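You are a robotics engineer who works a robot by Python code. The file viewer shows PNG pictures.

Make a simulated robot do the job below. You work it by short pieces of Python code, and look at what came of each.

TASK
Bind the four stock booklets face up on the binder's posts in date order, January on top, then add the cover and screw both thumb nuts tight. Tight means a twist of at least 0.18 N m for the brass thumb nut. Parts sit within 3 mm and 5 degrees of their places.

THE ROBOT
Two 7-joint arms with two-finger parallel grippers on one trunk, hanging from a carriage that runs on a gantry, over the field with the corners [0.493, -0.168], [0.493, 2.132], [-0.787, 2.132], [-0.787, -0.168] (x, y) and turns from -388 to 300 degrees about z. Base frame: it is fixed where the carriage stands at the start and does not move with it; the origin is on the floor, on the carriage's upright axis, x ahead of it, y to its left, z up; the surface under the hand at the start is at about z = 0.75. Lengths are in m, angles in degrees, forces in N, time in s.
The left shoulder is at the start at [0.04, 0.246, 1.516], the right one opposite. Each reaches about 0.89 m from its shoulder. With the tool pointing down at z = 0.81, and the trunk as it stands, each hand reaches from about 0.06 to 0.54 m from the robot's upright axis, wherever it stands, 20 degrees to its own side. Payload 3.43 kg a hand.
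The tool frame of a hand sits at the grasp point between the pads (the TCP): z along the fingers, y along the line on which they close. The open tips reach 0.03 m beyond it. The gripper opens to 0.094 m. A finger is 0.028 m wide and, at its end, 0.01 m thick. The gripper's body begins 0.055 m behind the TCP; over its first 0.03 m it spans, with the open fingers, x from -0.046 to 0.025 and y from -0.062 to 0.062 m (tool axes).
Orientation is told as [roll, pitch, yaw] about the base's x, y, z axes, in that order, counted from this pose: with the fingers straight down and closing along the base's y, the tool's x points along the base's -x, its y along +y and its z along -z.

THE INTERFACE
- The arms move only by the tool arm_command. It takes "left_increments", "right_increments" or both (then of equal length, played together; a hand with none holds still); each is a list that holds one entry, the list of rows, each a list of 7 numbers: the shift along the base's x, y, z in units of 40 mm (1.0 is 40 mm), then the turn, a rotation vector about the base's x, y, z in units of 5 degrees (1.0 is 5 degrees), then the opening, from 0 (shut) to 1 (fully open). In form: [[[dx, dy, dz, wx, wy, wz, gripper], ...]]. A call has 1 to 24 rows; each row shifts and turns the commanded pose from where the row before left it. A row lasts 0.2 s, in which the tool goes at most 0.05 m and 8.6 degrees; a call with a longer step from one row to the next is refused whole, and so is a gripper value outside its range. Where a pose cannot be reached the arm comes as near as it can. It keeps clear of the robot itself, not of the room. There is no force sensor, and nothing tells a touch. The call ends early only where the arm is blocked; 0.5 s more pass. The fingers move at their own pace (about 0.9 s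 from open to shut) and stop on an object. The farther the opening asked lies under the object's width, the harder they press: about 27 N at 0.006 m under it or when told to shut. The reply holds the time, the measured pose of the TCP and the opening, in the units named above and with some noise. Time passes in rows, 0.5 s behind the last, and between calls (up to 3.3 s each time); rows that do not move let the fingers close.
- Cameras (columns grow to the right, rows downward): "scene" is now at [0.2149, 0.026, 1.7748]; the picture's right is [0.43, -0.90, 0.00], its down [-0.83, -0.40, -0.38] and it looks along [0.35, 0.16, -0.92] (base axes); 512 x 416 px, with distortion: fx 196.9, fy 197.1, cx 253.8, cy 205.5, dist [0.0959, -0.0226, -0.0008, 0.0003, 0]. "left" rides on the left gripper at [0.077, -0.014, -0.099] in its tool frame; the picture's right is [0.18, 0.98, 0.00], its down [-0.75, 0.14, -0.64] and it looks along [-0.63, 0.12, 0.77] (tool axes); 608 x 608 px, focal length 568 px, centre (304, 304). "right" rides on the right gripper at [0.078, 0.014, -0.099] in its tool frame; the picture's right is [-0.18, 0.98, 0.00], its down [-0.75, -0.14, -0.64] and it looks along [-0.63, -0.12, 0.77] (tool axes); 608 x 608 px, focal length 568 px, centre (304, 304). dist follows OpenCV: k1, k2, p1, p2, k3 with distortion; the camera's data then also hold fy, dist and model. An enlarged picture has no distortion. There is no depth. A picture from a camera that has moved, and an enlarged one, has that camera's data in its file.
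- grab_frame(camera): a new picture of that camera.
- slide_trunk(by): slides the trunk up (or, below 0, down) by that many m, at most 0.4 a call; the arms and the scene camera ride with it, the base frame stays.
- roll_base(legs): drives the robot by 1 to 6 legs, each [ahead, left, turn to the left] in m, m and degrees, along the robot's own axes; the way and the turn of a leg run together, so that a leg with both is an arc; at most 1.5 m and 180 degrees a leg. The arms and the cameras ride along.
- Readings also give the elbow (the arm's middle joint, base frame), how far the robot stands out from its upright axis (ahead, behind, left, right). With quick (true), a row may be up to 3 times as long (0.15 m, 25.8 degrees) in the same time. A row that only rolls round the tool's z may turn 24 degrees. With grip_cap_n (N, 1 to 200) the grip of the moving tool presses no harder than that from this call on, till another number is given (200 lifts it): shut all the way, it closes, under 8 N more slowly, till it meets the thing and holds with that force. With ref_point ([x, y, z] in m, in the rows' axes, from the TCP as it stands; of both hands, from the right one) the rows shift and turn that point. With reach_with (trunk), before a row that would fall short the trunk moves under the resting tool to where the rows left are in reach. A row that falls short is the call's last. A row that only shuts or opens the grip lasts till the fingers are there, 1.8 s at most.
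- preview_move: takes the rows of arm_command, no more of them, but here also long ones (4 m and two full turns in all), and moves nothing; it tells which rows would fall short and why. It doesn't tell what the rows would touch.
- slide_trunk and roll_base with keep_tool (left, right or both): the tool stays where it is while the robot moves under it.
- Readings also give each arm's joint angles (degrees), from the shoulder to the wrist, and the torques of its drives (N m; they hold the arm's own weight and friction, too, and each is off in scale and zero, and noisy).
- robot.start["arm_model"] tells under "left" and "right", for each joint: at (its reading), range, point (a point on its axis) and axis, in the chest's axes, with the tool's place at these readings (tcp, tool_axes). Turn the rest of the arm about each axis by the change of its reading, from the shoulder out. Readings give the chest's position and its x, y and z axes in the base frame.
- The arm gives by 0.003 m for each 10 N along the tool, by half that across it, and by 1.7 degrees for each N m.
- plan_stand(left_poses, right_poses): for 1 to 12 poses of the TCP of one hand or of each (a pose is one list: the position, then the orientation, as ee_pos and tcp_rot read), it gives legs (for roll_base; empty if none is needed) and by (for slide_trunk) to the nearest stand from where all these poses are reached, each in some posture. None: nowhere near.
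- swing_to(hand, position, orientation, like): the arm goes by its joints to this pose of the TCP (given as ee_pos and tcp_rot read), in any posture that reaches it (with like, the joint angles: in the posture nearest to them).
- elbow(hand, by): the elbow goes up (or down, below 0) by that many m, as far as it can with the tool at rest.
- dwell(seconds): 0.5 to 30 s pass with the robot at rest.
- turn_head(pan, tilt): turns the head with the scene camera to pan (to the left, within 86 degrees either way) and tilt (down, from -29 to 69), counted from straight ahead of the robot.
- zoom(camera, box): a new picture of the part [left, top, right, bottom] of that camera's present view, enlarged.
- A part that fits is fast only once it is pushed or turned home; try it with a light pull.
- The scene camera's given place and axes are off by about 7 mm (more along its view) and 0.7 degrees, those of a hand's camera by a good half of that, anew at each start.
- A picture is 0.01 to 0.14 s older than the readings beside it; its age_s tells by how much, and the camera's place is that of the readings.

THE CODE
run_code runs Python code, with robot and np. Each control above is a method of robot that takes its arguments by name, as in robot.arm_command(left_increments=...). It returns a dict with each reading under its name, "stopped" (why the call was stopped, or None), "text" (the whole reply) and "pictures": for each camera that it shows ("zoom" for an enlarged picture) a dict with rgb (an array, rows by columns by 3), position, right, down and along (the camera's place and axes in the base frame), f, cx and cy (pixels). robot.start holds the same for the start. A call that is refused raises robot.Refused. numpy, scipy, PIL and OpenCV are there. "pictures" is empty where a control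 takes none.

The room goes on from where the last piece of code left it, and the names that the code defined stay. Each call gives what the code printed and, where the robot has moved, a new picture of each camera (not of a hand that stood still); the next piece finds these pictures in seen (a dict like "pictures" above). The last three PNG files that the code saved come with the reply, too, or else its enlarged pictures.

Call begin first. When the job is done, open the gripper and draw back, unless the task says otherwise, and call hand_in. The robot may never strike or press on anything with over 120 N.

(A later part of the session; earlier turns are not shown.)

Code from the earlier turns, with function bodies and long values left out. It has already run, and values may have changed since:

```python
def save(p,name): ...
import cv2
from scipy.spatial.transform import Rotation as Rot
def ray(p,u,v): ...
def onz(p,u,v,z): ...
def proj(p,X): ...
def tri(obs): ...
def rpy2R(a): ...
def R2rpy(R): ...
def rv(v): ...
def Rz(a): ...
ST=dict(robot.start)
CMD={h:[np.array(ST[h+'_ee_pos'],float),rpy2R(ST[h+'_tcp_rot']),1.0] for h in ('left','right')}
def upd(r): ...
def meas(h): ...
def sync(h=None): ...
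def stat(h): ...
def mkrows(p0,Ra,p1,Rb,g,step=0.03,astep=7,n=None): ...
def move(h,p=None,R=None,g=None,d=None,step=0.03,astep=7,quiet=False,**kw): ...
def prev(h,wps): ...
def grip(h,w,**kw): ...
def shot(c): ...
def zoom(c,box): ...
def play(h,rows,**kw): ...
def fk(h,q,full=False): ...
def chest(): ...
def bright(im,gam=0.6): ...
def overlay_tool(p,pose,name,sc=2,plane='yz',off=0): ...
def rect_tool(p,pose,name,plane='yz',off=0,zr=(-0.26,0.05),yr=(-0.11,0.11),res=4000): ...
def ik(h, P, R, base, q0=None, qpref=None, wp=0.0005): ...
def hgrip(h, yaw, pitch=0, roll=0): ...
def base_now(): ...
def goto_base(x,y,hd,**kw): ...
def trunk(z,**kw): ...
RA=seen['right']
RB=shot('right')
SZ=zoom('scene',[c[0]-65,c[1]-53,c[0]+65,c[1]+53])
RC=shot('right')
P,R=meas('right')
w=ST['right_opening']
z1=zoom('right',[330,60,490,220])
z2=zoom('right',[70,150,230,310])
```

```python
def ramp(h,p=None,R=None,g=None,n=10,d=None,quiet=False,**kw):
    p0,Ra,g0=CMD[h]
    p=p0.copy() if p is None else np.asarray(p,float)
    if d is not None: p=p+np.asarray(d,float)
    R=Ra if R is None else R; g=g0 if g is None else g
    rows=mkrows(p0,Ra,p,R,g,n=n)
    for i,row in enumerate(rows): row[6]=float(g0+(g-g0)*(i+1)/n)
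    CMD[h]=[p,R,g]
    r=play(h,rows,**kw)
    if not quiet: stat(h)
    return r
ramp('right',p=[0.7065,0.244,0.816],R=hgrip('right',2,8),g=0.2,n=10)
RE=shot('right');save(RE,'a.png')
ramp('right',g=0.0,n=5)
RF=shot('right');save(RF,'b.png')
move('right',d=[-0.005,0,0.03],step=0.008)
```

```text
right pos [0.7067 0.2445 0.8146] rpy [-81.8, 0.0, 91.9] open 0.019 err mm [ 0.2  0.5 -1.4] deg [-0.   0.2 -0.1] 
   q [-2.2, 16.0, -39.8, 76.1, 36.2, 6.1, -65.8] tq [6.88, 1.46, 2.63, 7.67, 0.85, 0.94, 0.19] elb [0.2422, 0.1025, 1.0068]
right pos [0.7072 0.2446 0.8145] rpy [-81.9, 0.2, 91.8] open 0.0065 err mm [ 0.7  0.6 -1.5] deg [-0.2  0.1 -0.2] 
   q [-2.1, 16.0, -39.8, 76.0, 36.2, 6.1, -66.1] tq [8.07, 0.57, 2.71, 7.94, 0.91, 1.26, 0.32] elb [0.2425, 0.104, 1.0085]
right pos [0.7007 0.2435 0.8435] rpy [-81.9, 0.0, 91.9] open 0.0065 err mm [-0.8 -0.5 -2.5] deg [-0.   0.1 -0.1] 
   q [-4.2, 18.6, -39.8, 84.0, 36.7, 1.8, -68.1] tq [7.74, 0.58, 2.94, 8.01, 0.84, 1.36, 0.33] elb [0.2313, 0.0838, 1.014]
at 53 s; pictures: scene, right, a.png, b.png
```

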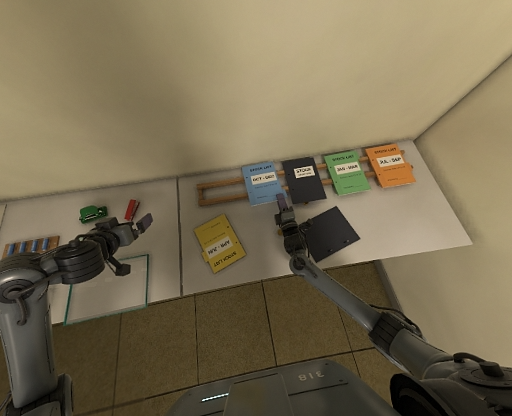

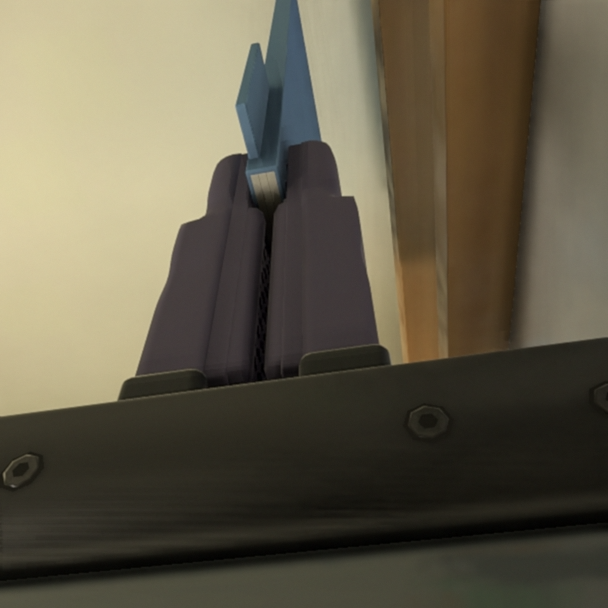

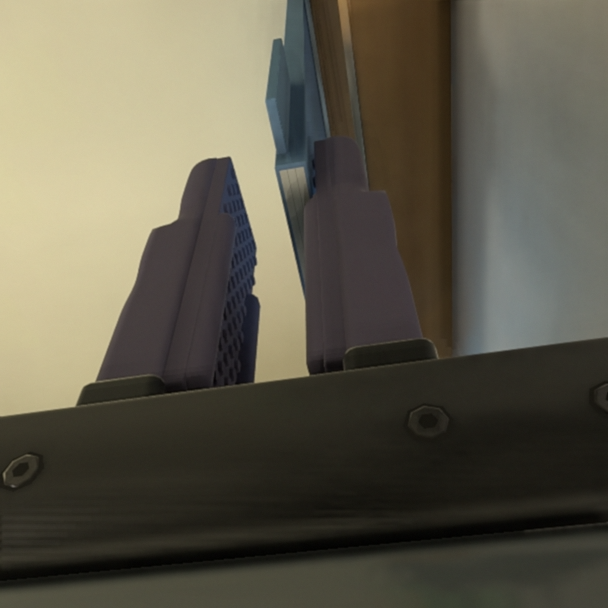

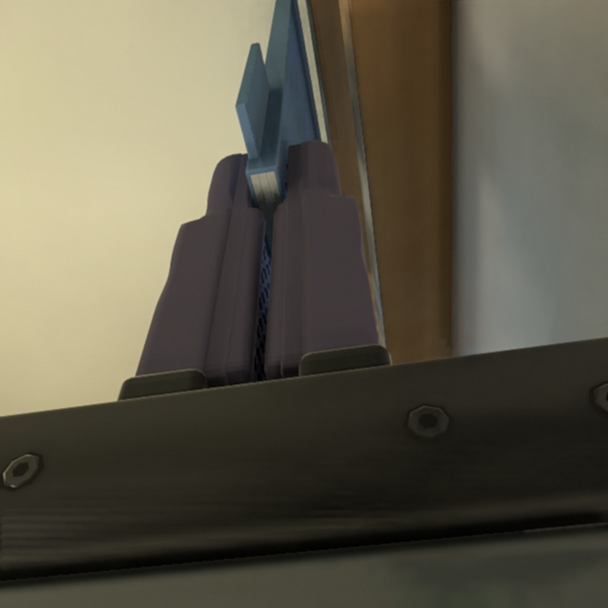

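```python
move('right',p=[0.64,0.22,0.92],R=hgrip('right',2,0),step=0.02)
prev('right',[([0.64,0.12,0.92],hgrip('right',60,0))])
move('right',p=[0.64,0.12,0.92],R=hgrip('right',60,0),step=0.02,astep=5)
```

```text
right pos [0.6389 0.2191 0.9187] rpy [-89.7, -0.1, 92.0] open 0.0065 err mm [-1.1 -0.9 -1.3] deg [0.1 0.3 0. ] 
   q [-15.0, 27.3, -39.6, 102.6, 42.9, 4.9, -71.2] tq [4.22, 2.91, 3.3, 8.19, 0.81, 1.5, 0.4] elb [0.1711, 0.0374, 1.0356]
every row is in reach
right pos [0.6379 0.12   0.9175] rpy [-90.0, 0.0, 150.0] open 0.0065 err mm [-2.1  0.  -2.5] deg [-0.  0.  0.] 
   q [5.8, 58.7, -45.8, 81.5, 1.2, 54.2, -47.3] tq [9.13, 11.96, 8.27, 3.74, 1.27, 1.12, 0.37] elb [0.2705, -0.1004, 1.1499]
at 58 s; pictures: scene, right
```

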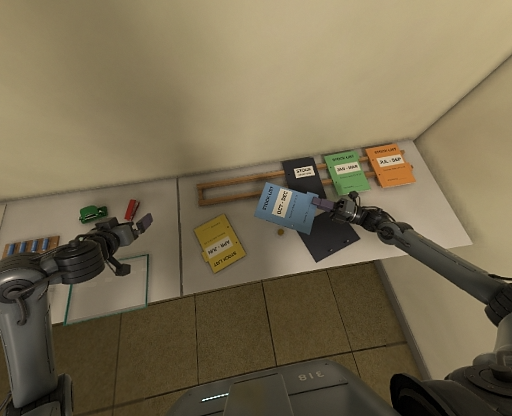

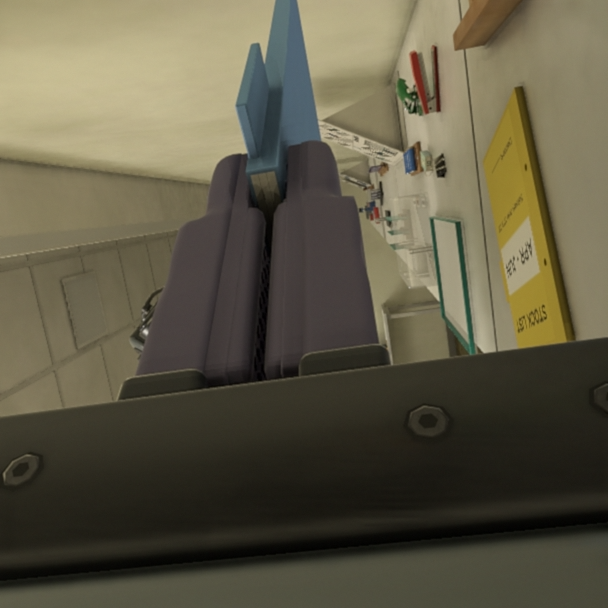

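```python
prev('right',[([0.50,0.16,0.92],hgrip('right',60,0))])
move('right',p=[0.50,0.16,0.92],step=0.02)
goto_base(0.19,0.42,45)
stat('right');stat('left')
```

```text
every row is in reach
right pos [0.501  0.159  0.9185] rpy [-90.0, 0.0, 149.9] open 0.0065 err mm [ 1.  -1.  -1.5] deg [-0.   0.  -0.1] 
   q [-17.9, 67.3, -43.9, 101.0, 17.0, 48.8, -51.7] tq [3.43, 10.9, 5.68, 4.53, 1.16, 1.22, 0.33] elb [0.2041, -0.1278, 1.1896]
['robot x, y, heading: [0.1927, 0.4224, 45.0]', 'stands out: [0.479, 0.094, 0.522, 0.628]']
right pos [0.5976 0.4551 0.9182] rpy [-90.0, 0.0, -165.1] open 0.0065 err mm [0. 0. 0.] deg [0. 0. 0.] 
   q [-17.8, 67.3, -43.9, 100.9, 16.9, 48.8, -51.7] tq [3.28, 11.82, 5.63, 4.68, 1.32, 1.07, 0.36] elb [0.5911, 0.0424, 1.1935]
left pos [0.2767 0.9731 1.0261] rpy [-0.2, -39.9, 45.0] open 0.0941 err mm [0. 0. 0.] deg [0. 0. 0.] 
   q [-1.0, 35.0, 10.6, 128.0, -83.5, -56.5, 98.2] tq [6.66, 11.25, 5.07, 6.38, 1.4, -0.25, -0.03] elb [-0.0763, 0.782, 1.0661]
at 62 s; pictures: scene, right, left
```

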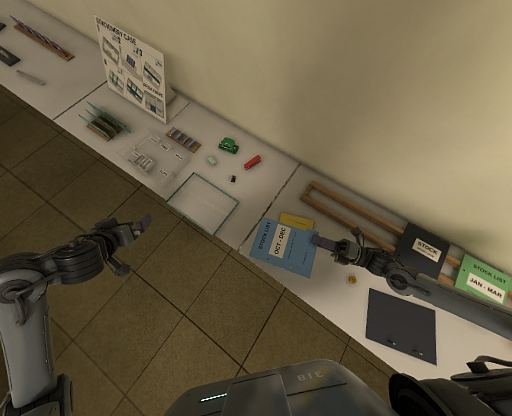

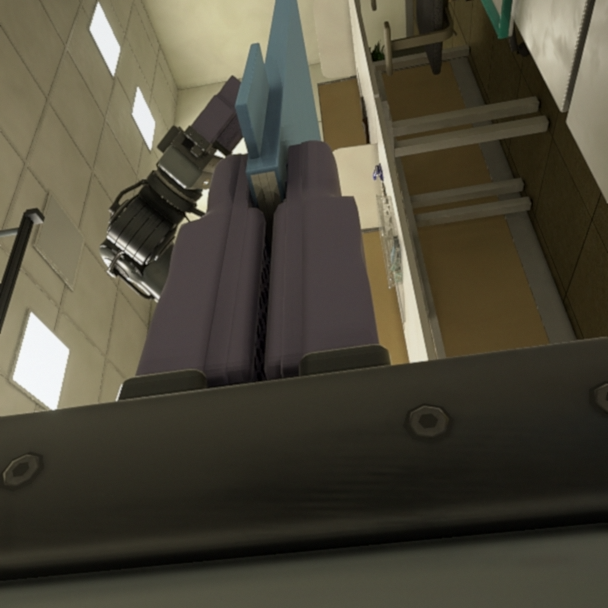

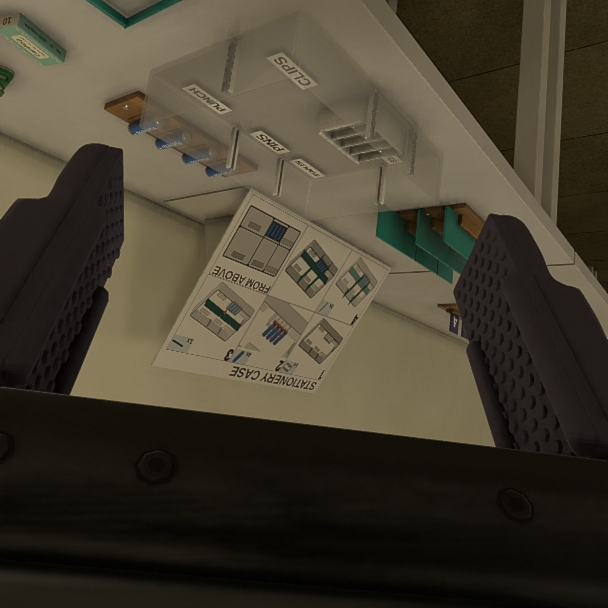

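```python
goto_base(0.30,0.04,45)
stat('right');stat('left')
r=upd(robot.turn_head(pan=-50,tilt=69))
Rl=Rz(5)@rpy2R([0,-5,0])
print(ik('left',[0.41,0.03,0.90],Rl,base_now(),q0=[0,20,-30,80,0,-80,0]))
prev('left',[([0.38,0.25,0.95],Rz(20)@rpy2R([0,-20,0])),([0.41,0.03,0.90],Rl)])
```

```text
['robot x, y, heading: [0.2985, 0.0388, 45.2]', 'stands out: [0.479, 0.094, 0.522, 0.628]']
right pos [0.7012 0.0755 0.9171] rpy [-90.0, 0.1, -164.7] open 0.0065 err mm [0. 0. 0.] deg [0. 0. 0.] 
   q [-17.8, 67.3, -43.9, 100.9, 16.9, 48.8, -51.7] tq [3.29, 11.86, 5.54, 4.55, 1.3, 1.21, 0.37] elb [0.6974, -0.3361, 1.1905]
left pos [0.3793 0.592  1.0265] rpy [-0.2, -39.9, 45.4] open 0.0941 err mm [0. 0. 0.] deg [0. 0. 0.] 
   q [-0.9, 35.0, 10.6, 128.0, -83.5, -56.6, 98.3] tq [6.51, 10.66, 5.33, 6.46, 1.46, -0.22, -0.05] elb [0.027, 0.4009, 1.0665]
(array([  -0.4845,   10.2825,  -84.1766,  119.2189,  -10.869 , -105.6093,   54.4733]), np.float64(6.637456081649498e-05), array([[0.2039, 0.1888, 1.3411],
       [0.1521, 0.2403, 1.3411],
       [0.1387, 0.2524, 1.2411],
       [0.1312, 0.2615, 1.0022],
       [0.3465, 0.086 , 1.0645],
       [0.3935, 0.0286, 1.0893],
       [0.3983, 0.029 , 1.0345]]))
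left hand would fall short: row 4, 5, 6, 7, 8, 9, 10, 11, 12 (row 4: joint 4, 5 at its end (1 is at the shoulder); short by 0.046 m and 5.0 degrees; another posture of the arm reaches the last pose; with reach_with the robot looks for a place from which the rows are in reach)
at 66 s; pictures: scene, right, left
```

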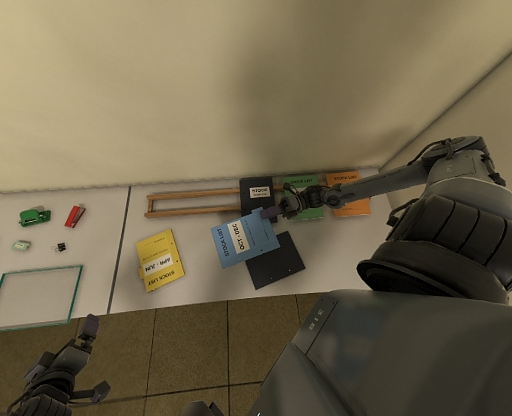

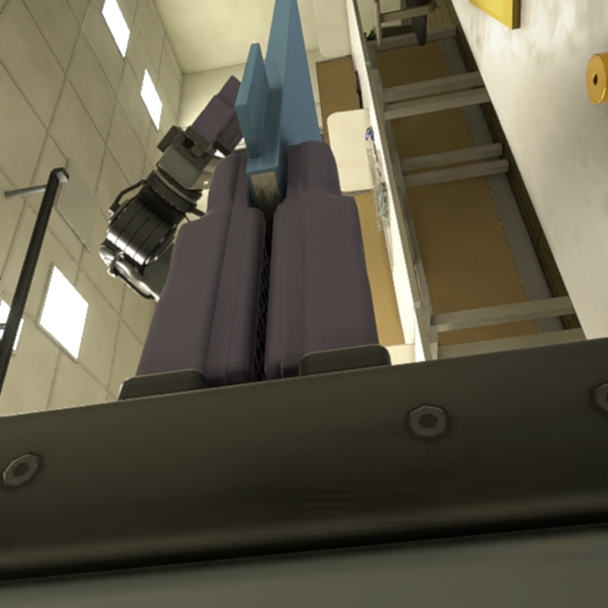

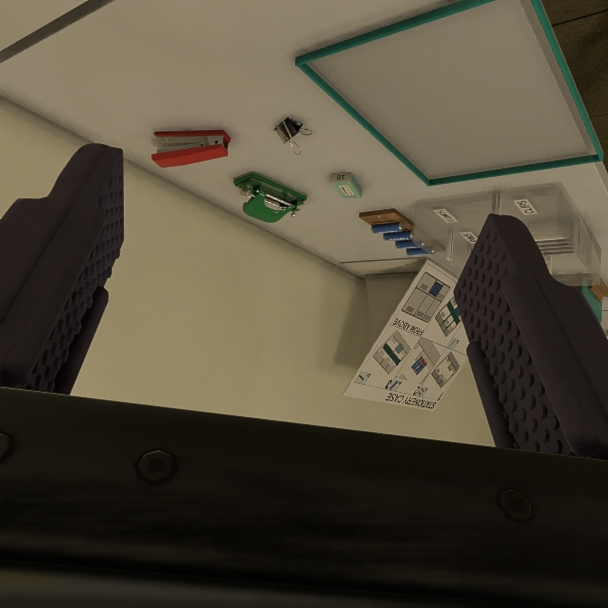

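```python
def swing(h,P,R,like=None):
    kw={} if like is None else {'like':[float(a) for a in like]}
    r=upd(robot.swing_to(hand=h,position=[float(a) for a in P],orientation=[float(a) for a in R2rpy(R)],**kw))
    print([l for l in r['text'].split('\n') if not l.startswith(('left_','right_','chest','head','trunk','time_s','robot x','stands'))])
    sync(h);stat(h);return r
Rl=Rz(5)@rpy2R([0,-20,0])
for P in ([0.385,0.03,0.87],[0.36,0.10,0.93]):
    q,e,pts=ik('left',P,Rl,base_now(),q0=[0,20,-60,100,0,-80,30]);print(np.round(q),e,pts[3],pts[4])
swing('left',[0.36,0.10,0.93],Rl,like=q)
```

```text
[  26.   13. -114.  121.  -13.  -93.   88.] 0.00011097198155628042 [0.2141 0.3691 1.0324] [0.3119 0.102  1.0432]
[  9.  28. -88. 138. -38. -98.  87.] 0.001255847183625451 [0.0946 0.3699 1.0318] [0.2882 0.1713 1.0966]
[]
left pos [0.3592 0.0998 0.9316] rpy [-0.1, -20.2, 5.0] open 0.0941 err mm [0. 0. 0.] deg [0. 0. 0.] 
   q [9.6, 27.6, -88.9, 137.3, -38.1, -98.5, 87.1] tq [1.42, -0.69, 1.62, 9.43, 0.73, -0.01, -0.11] elb [0.0954, 0.3686, 1.0339]
at 70 s; pictures: scene, left
```

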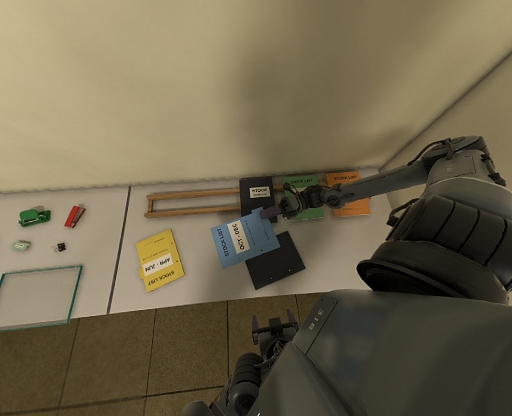

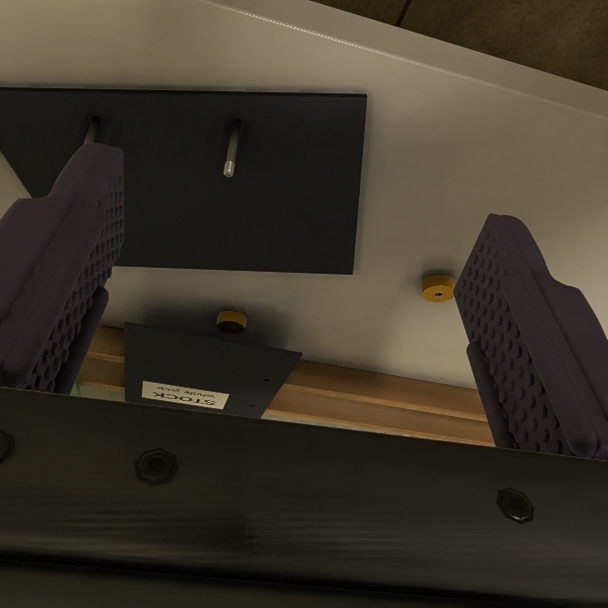

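```python
move('left',p=[0.385,0.025,0.875],R=Rz(5)@rpy2R([0,-20,0]),step=0.02)
robot.dwell(seconds=0.5)
POST=np.array([[0.4818,0.0822,0.7933],[0.5047,0.0067,0.7933]])
def zoom_at(cam,X,half=51,full=None):
    s=full if full is not None else shot(cam)
    c=proj(s,X);H,W=s['rgb'].shape[:2];hw=half;hh=half*H/W
    cx=np.clip(c[0],hw,W-hw);cy=np.clip(c[1],hh,H-hh)
    return zoom(cam,[cx-hw,cy-hh,cx+hw,cy+hh])
def mark(p,pts,gam=0.7,sc=1,col=(255,0,0),r=6):
    im=np.ascontiguousarray(cv2.resize(bright(p['rgb'],gam),None,fx=sc,fy=sc,interpolation=cv2.INTER_CUBIC))
    for X in pts:
        u=(proj(p,X)+0.5)*sc-0.5;cv2.drawMarker(im,(int(round(u[0])),int(round(u[1]))),col,cv2.MARKER_CROSS,2*r,1)
    return im
Lf=shot('left');LZ=[zoom_at('left',X,full=Lf) for X in POST]
SZ=zoom_at('scene',POST.mean(0),half=43)
save(np.hstack([mark(z,POST) for z in LZ]),'a.png');save(mark(SZ,POST,sc=2),'b.png')
```

```text
left pos [0.3856 0.0257 0.873 ] rpy [0.3, -19.8, 5.1] open 0.0941 err mm [ 0.6  0.7 -2. ] deg [0.3 0.2 0.2] 
   q [16.7, 12.3, -101.5, 118.8, -40.4, -95.7, 102.6] tq [1.82, -5.97, 2.61, 9.55, 0.62, -0.07, -0.09] elb [0.1853, 0.3365, 1.0159]
at 72 s; pictures: scene, left, a.png, b.png
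```

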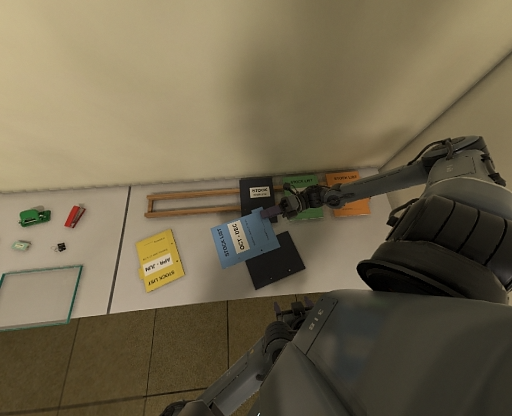

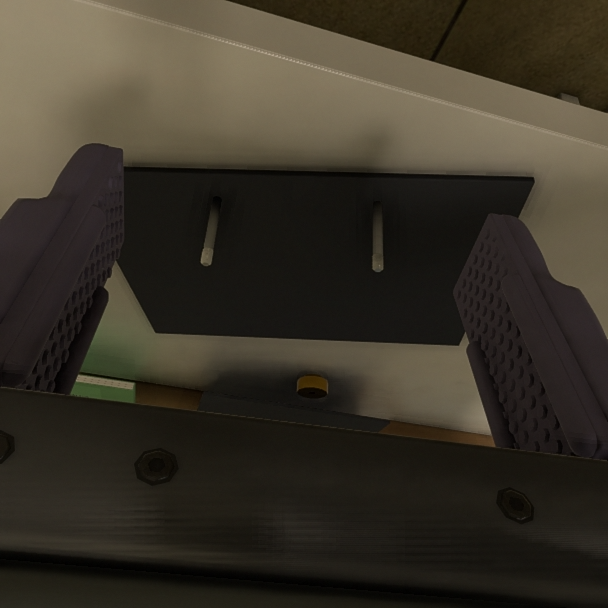

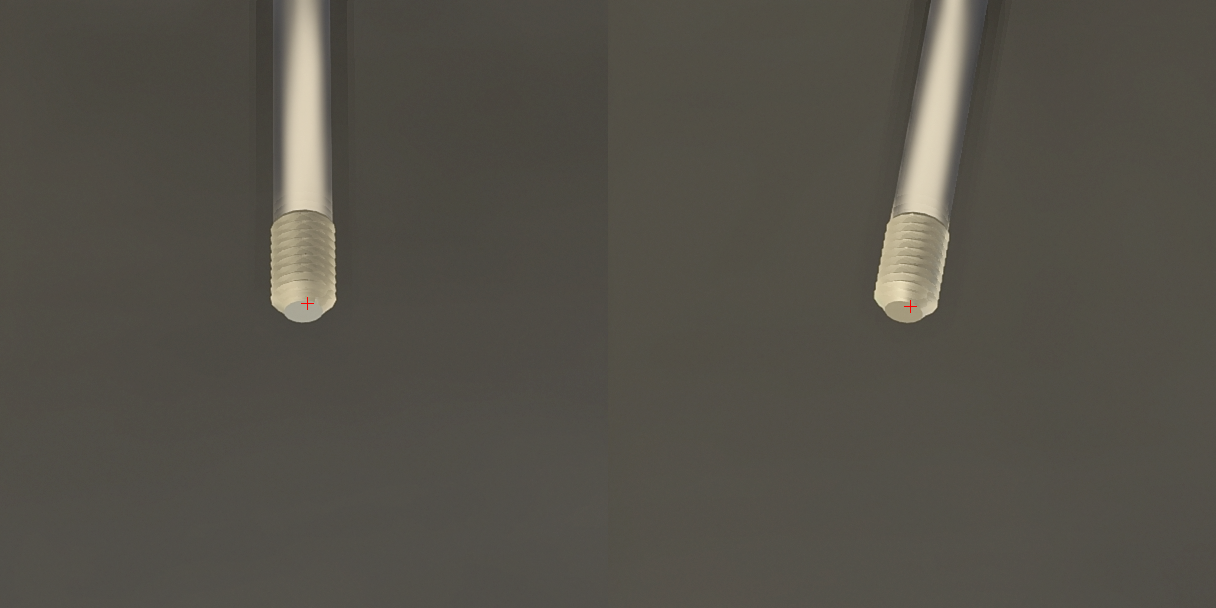

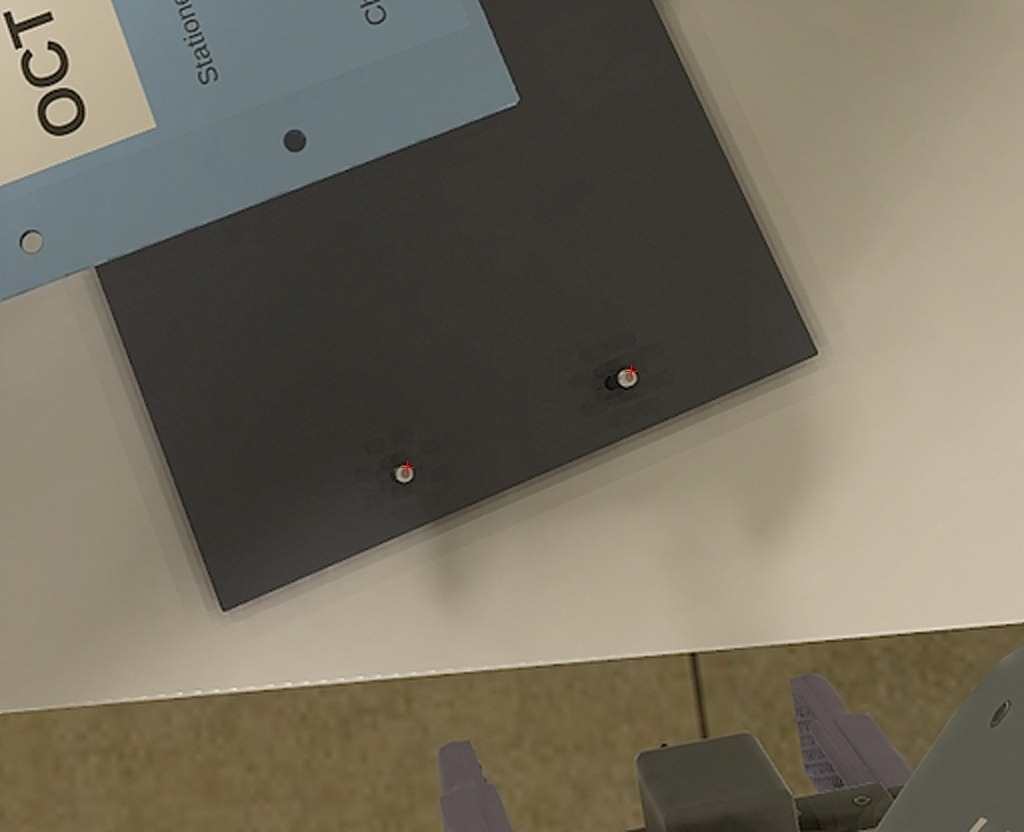

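```python
def camoff(obs):
    # translation of camera (perp to rays) that makes rays hit POST
    ds=[]
    for p,u,v,X in obs:
        o,d=ray(p,u,v);e=(X-o)-d*((X-o)@d);ds.append(e)
    return np.mean(ds,0),ds
OFF={}
OFF['left'],ds=camoff([(LZ[0],303,311,POST[0]),(LZ[1],904-608,311,POST[1])]);print(np.array(ds)*1000)
OFF['scene'],ds=camoff([(SZ,404.5/2-.25,473.5/2-.25,POST[0]),(SZ,627/2-.25,378/2-.25,POST[1])]);print(np.array(ds)*1000)
def corr(p,cam):
    q=dict(p);q['position']=np.array(p['position'])+OFF[cam];return q
P,R=meas('right')
H=[onz(corr(SZ,'scene'),u/2,v/2,0.9195) for u,v in [(32,241),(295,141)]]
HT=np.array([R.T@(h-P) for h in H]);print(H,HT,np.linalg.norm(H[0]-H[1]))
def solve_pose(h,HT,targets_xy,z0,pitch,roll,yaw0):
    # yaw and position so that the hole-bottom points HT (tool frame) land over targets; higher one at z0
    yaw=yaw0
    for _ in range(4):
        R=hgrip(h,yaw,pitch,roll);a=R@(HT[0]-HT[1]);b=targets_xy[0]-targets_xy[1]
        yaw+=np.degrees(np.arctan2(a[0]*b[1]-a[1]*b[0],a[0]*b[0]+a[1]*b[1]))
    R=hgrip(h,yaw,pitch,roll);W=HT@R.T
    P=np.zeros(3);P[:2]=np.mean(targets_xy,0)[:2]-W.mean(0)[:2];P[2]=z0-W[:,2].max()
    return P,R,yaw
TH=0.007
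HB=HT+[0,TH,0]
Pt,Rt,yaw=solve_pose('right',HB,POST,0.825,3,6,107);print(Pt,yaw)
prev('right',[(Pt+[0,0,0.04],Rt),(Pt,Rt),(Pt-[0,0,0.04],Rt)])
move('right',p=Pt+[0,0,0.03],R=Rt,step=0.02)
move('right',p=Pt,step=0.01)
```

```text
[[-0.4132  0.1724 -0.4718]
 [-0.2708  0.4246 -0.4008]]
[[ 1.8458 -1.011   0.1094]
 [ 1.9106 -1.4373  0.3332]]
[array([0.549 , 0.1885, 0.9195]), array([0.5702, 0.1129, 0.9195])] [[-0.1168 -0.0024  0.1492]
 [-0.1163 -0.0026  0.0707]] 0.07854778182608027
[ 0.6349 -0.0271  0.8452] 106.52098878371496
every row is in reach
right pos [ 0.6341 -0.0262  0.8736] rpy [-86.9, 5.8, -163.2] open 0.0065 err mm [-0.8  0.9 -1.6] deg [-0.1  0.2 -0. ] 
   q [-29.9, 69.1, -49.1, 97.5, 26.4, 56.0, -63.5] tq [0.02, 11.36, 3.02, 3.93, 0.89, 1.18, 0.35] elb [0.6814, -0.3598, 1.2054]
right pos [ 0.6339 -0.0271  0.8446] rpy [-86.9, 5.8, -163.1] open 0.0065 err mm [-1.   0.  -0.6] deg [-0.1  0.2  0.1] 
   q [-26.4, 64.4, -50.7, 91.0, 23.3, 58.6, -65.1] tq [-0.09, 11.63, 3.0, 4.24, 0.85, 1.18, 0.29] elb [0.6673, -0.3526, 1.1809]
at 75 s; pictures: scene, right
```

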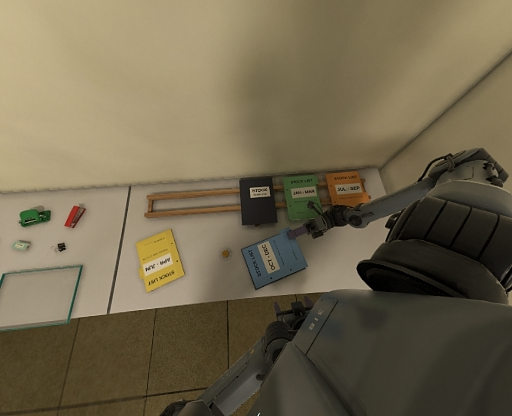

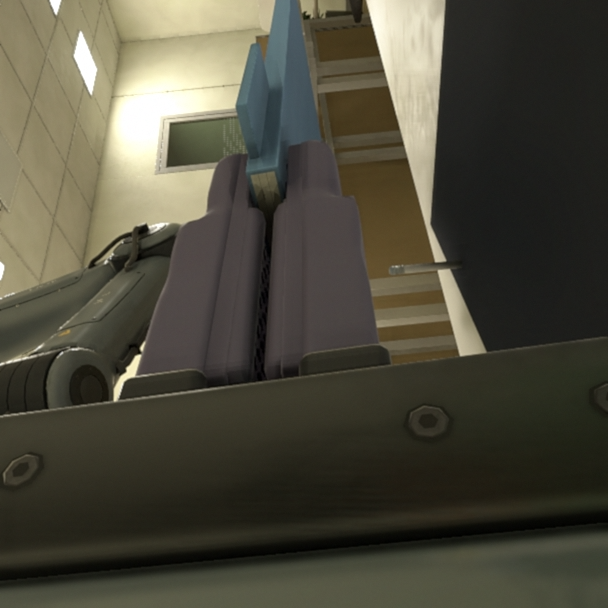

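```python
from scipy import ndimage as ndi
def find_hole(p,X,rad=0.00325,search=0.008,thr=None):
    u=proj(p,X);dist=np.linalg.norm(X-p['position']);r=rad*p['f']/dist;s=int((search+2*rad)*p['f']/dist)
    im=cv2.GaussianBlur(p['rgb'].astype(np.float32),(0,0),max(0.6,r/25))
    x0,y0=max(0,int(u[0])-s),max(0,int(u[1])-s);w=im[y0:int(u[1])+s,x0:int(u[0])+s]
    yy,xx=np.mgrid[:w.shape[0],:w.shape[1]];dd=np.hypot(xx+x0-u[0],yy+y0-u[1])
    bg=np.median(w[dd<2.8*r],0);D=np.linalg.norm(w-bg,axis=-1)
    t=thr if thr else max(10,0.16*np.linalg.norm(bg))
    m=ndi.binary_fill_holes(ndi.binary_closing(D>t,iterations=1));lab,n=ndi.label(m);best=None
    for i in range(1,n+1):
        mm=(lab==i);A=mm.sum()
        if A<0.2*np.pi*r*r or A>1.8*np.pi*r*r: continue
        cnt=max(cv2.findContours(mm.astype(np.uint8),cv2.RETR_EXTERNAL,cv2.CHAIN_APPROX_NONE)[0],key=len)
        hull=np.zeros(mm.shape,np.uint8);cv2.fillConvexPoly(hull,cv2.convexHull(cnt),1)
        cy,cx=ndi.center_of_mass(hull);cnt=max(cv2.findContours(hull,cv2.RETR_EXTERNAL,cv2.CHAIN_APPROX_NONE)[0],key=len);e=cv2.fitEllipse(cnt)
        sc=np.hypot(cx+x0-u[0],cy+y0-u[1])
        if best is None or sc<best[0]: best=(sc,cx+x0,cy+y0,((e[0][0]+x0,e[0][1]+y0),e[1],e[2]),(max(e[1])+1)/p['f']*dist)
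    return best
def measure_holes(h,HT,cam2,name='a.png',thr=None):
    P,R=meas(h);W=P+HT@R.T
    f=shot(cam2);zs=[corr(zoom_at(cam2,X,full=f),cam2) for X in W];sz=corr(zoom_at('scene',W.mean(0),half=43),'scene')
    out=[];ims=[];sim=np.ascontiguousarray(cv2.resize(bright(sz['rgb'],0.7),None,fx=3,fy=3,interpolation=cv2.INTER_CUBIC));crops=[]
    for i in range(2):
        a=find_hole(zs[i],W[i],thr=thr);b=find_hole(sz,W[i],thr=thr)
        im=mark(zs[i],[POST[i]])
        if a: cv2.ellipse(im,a[3],(0,255,0),1)
        if b: cv2.ellipse(sim,((b[3][0][0]*3+1,b[3][0][1]*3+1),(b[3][1][0]*3+3,b[3][1][1]*3+3),b[3][2]),(0,255,0),1)
        c=proj(sz,POST[i])*3+1;cv2.drawMarker(sim,(int(round(c[0])),int(round(c[1]))),(255,0,0),cv2.MARKER_CROSS,8,1)
        ims.append(im)
        c=(proj(sz,W[i])*3).astype(int);crops.append(cv2.resize(sim[c[1]-50:c[1]+51,c[0]-101:c[0]+102],(608,304),interpolation=cv2.INTER_LINEAR))
        if a and b:
            X,res=tri([(zs[i],a[1],a[2]),(sz,b[1],b[2])]);out.append(X);print('hole',i,X,'res',res,'dia mm %.1f %.1f'%(a[4]*1e3,b[4]*1e3),'vs pred mm',np.round((X-W[i])*1e3,1))
        else: out.append(None);print('hole',i,'not found',a,b)
    save(np.vstack([np.hstack(ims),np.hstack(crops)]),name)
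    return out,zs,sz
r=upd(robot.dwell(seconds=0.5))
H,zs,sz=measure_holes('right',HT,'left')
print(np.linalg.norm(H[0]-H[1]),np.linalg.norm(POST[0]-POST[1]))
```

```text
hole 0 [0.4816 0.0838 0.8275] res [array([-1.4, -0.2]), array([-0.2,  0.1])] dia mm 6.6 7.6 vs pred mm [1.4 1.8 0.2]
hole 1 [0.5043 0.0083 0.832 ] res [array([-0. , -0.3]), array([-0.,  0.])] dia mm 6.7 7.6 vs pred mm [1.4 1.3 0.2]
0.07899174662146653 0.07889651449842383
at 75 s; pictures: scene, a.png
```

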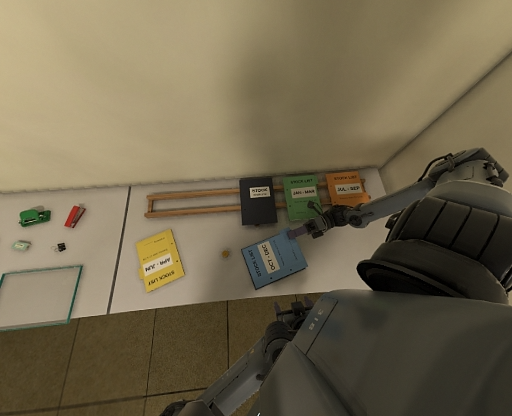

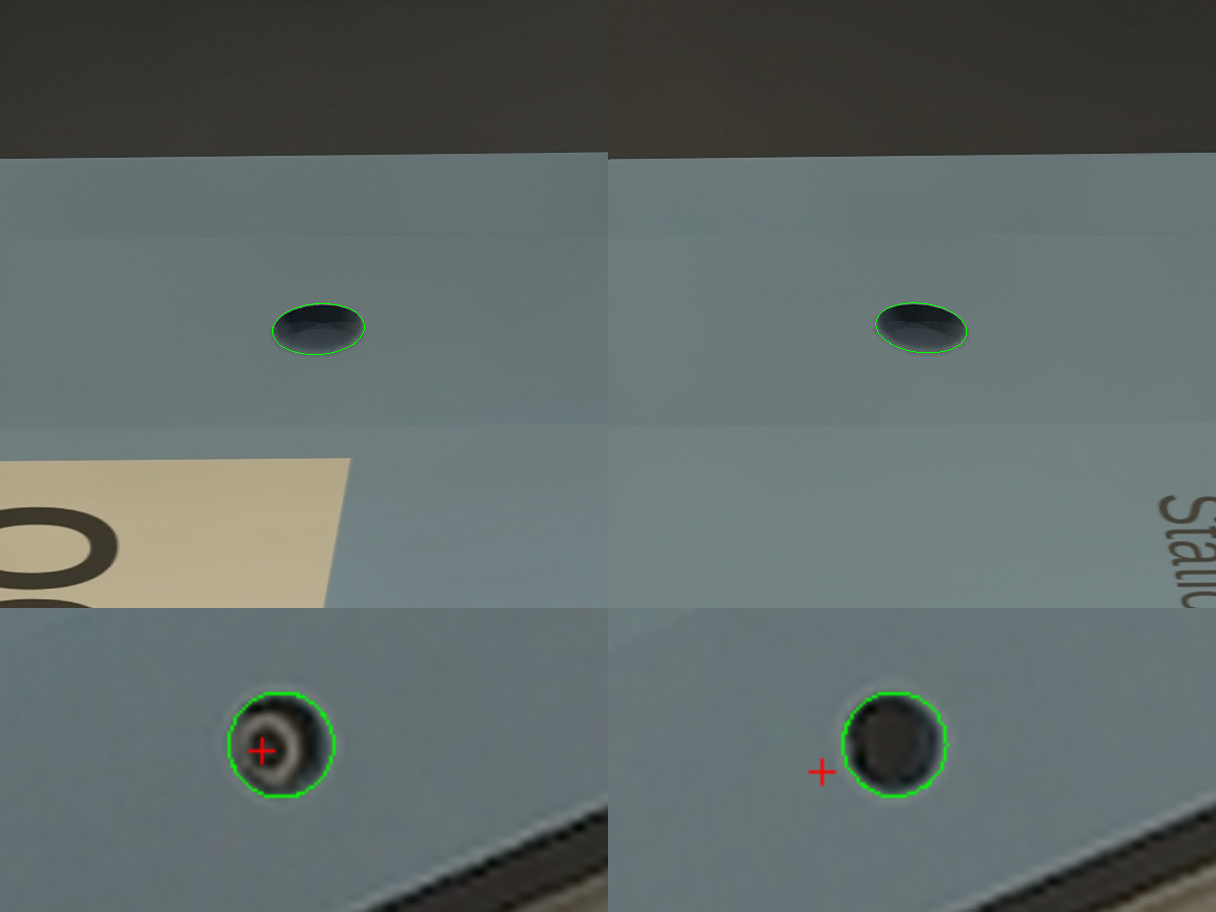

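```python
def avgpose(h,n=3):
    Ps=[];Rs=[]
    for i in range(n):
        upd(robot.dwell(seconds=0.5));P,R=meas(h);Ps.append(P);Rs.append(R)
    return np.mean(Ps,0),Rot.from_matrix(Rs).mean().as_matrix()
def servo(h,P,R,tol=0.0004,atol=0.12,it=4,step=0.006,gain=0.8):
    P=np.asarray(P,float)
    Pm,Rm=meas(h)
    for k in range(it):
        e=P-Pm;w=Rot.from_matrix(R@Rm.T).as_rotvec()
        if k>0 and np.linalg.norm(e)<tol and np.degrees(np.linalg.norm(w))<atol: break
        g=1.0 if k==0 else gain
        r=move(h,p=CMD[h][0]+g*e,R=Rot.from_rotvec(g*w).as_matrix()@CMD[h][1],step=step,astep=2,quiet=True)
        if r.get('bad'): break
        Pm,Rm=avgpose(h,2)
    print('servo',k,'err mm',np.round((Pm-P)*1e3,2),'deg',np.round(np.degrees(Rot.from_matrix(Rm@R.T).as_rotvec()),2),'cmd-meas',np.round((CMD[h][0]-Pm)*1e3,1))
    return Pm,Rm
P,R=avgpose('right');HT=np.array([R.T@(x-P) for x in H]);print(HT)
HB=HT+[0,TH,0]
Pt,Rt,yaw=solve_pose('right',HB,POST,0.801,3,6,107);print(Pt,yaw)
P,R=servo('right',Pt,Rt)
H,zs,sz=measure_holes('right',HT,'left')
print('bottom err mm',[np.round((H[i]+R@[0,TH,0]-POST[i])*1e3,2) for i in range(2)])
```

```text
[[-0.1149 -0.0025  0.1506]
 [-0.1146 -0.0027  0.0716]]
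[ 0.6336 -0.0285  0.821 ] 106.62211341948078
servo 3 err mm [-0.64 -0.8   0.28] deg [-0.14  0.16  0.05] cmd-meas [ 1.4  0.8 -1. ]
hole 0 [0.481  0.0818 0.8032] res [array([-2.6,  0.1]), array([-0.3,  0.2])] dia mm 6.6 8.2 vs pred mm [ 0.8  0.4 -0.8]
hole 1 [0.5043 0.0063 0.8075] res [array([-1. , -0.1]), array([-0.2,  0.1])] dia mm 6.8 8.0 vs pred mm [ 1.1  0.5 -1.1]
bottom err mm [array([ 0.02, -0.58,  2.96]), array([ 0.35, -0.51,  7.21])]
at 84 s; pictures: scene, right, a.png
```

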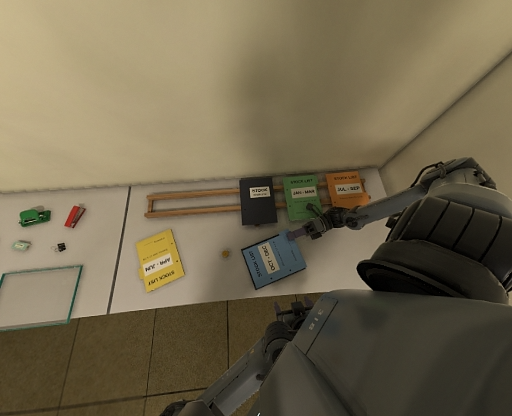

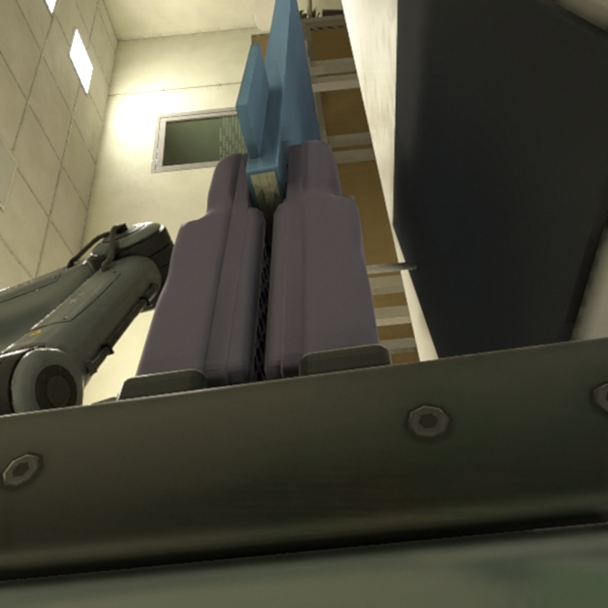

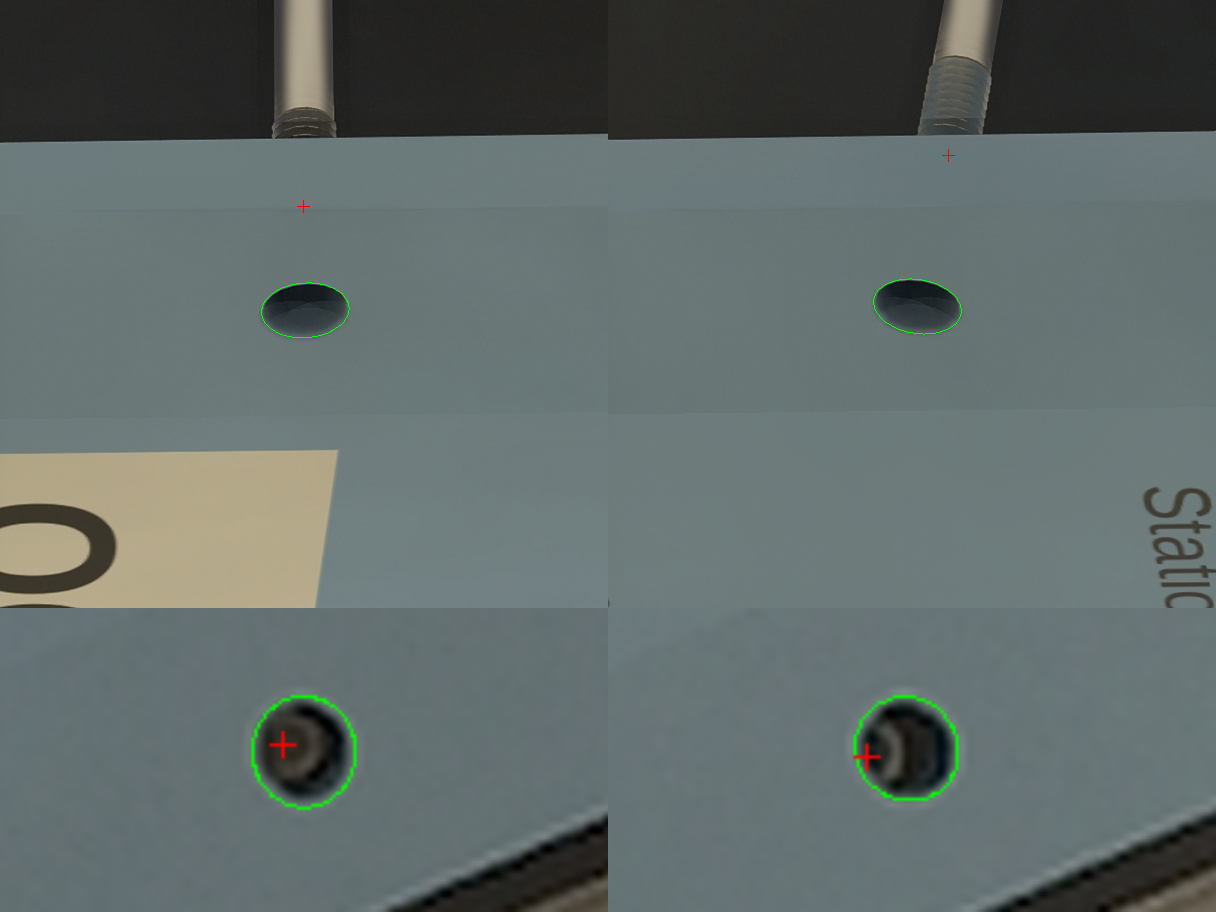

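```python
HT=np.array([R.T@(x-P) for x in H]);print(HT)
move('right',d=[0,0.0005,-0.008],step=0.002)
P,R=avgpose('right',2)
H,zs,sz=measure_holes('right',HT,'left')
print('bottom err mm',[np.round((H[i]+R@[0,TH,0]-POST[i])*1e3,2) for i in range(2)])
```

```text
[[-0.1141 -0.0016  0.1508]
 [-0.1135 -0.0015  0.0718]]
right pos [ 0.6333 -0.0294  0.813 ] rpy [-86.9, 5.8, -163.0] open 0.0065 err mm [-1.1 -1.4  0.7] deg [-0.   0.2  0.1] 
   q [-22.7, 59.5, -52.7, 83.4, 20.8, 61.9, -66.6] tq [-0.12, 10.97, 2.9, 3.27, 0.71, 1.3, 0.34] elb [0.6596, -0.3408, 1.1564]
hole 0 [0.4814 0.0815 0.7952] res [array([-3.6,  0.2]), array([-0.4,  0.3])] dia mm 6.7 8.0 vs pred mm [ 0.  -0.2  0.7]
hole 1 [0.5043 0.0061 0.7996] res [array([-0.6, -0.2]), array([-0.1,  0.1])] dia mm 6.8 8.1 vs pred mm [-0.3 -0.2  0.8]
bottom err mm [array([ 0.36, -0.89, -5.06]), array([ 0.37, -0.78, -0.69])]
at 86 s; pictures: scene, right, a.png
```

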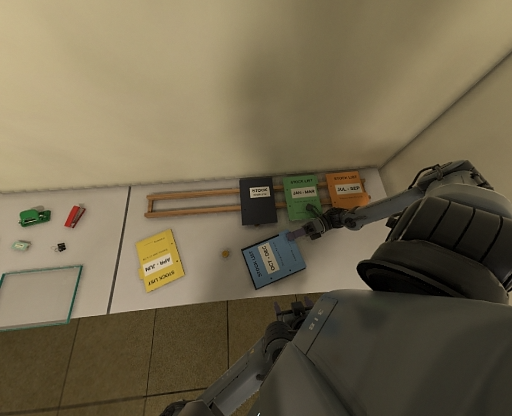

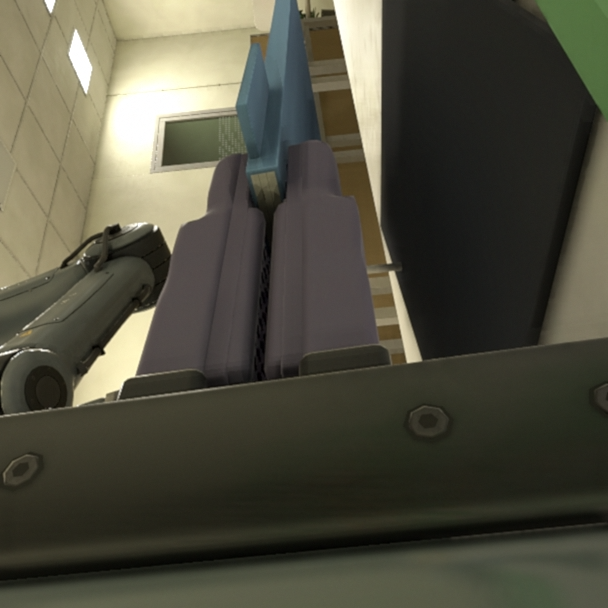

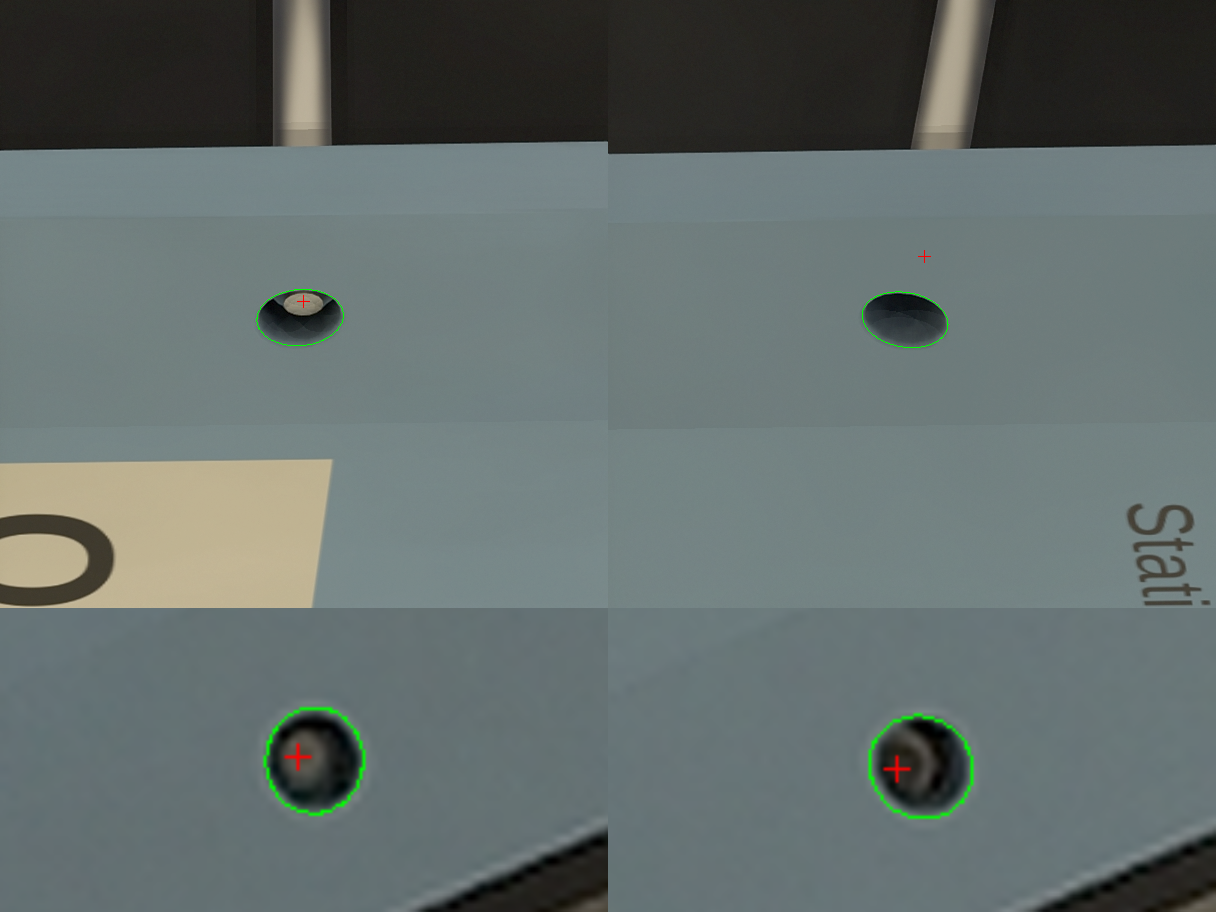

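```python
move('right',d=[0,0.0005,-0.009],step=0.002)
P,R=avgpose('right',1)
H,zs,sz=measure_holes('right',HT,'left')
```

```text
right pos [ 0.6332 -0.0279  0.804 ] rpy [-86.9, 5.8, -163.0] open 0.0065 err mm [-1.2 -0.4  0.7] deg [-0.   0.2  0.1] 
   q [-21.6, 58.1, -53.3, 81.2, 20.1, 62.6, -67.0] tq [0.13, 10.67, 2.71, 2.48, 0.62, 1.3, 0.31] elb [0.6546, -0.3374, 1.1475]
hole 0 [0.4819 0.0825 0.7887] res [array([ 1.7, -0.4]), array([ 0.1, -0.1])] dia mm 9.5 8.4 vs pred mm [ 0.7 -0.7  2.8]
hole 1 [0.5048 0.007  0.7912] res [array([ 0.3, -0.2]), array([0., 0.])] dia mm 7.6 8.1 vs pred mm [ 0.4 -0.8  1.1]
at 88 s; pictures: scene, right, a.png
```

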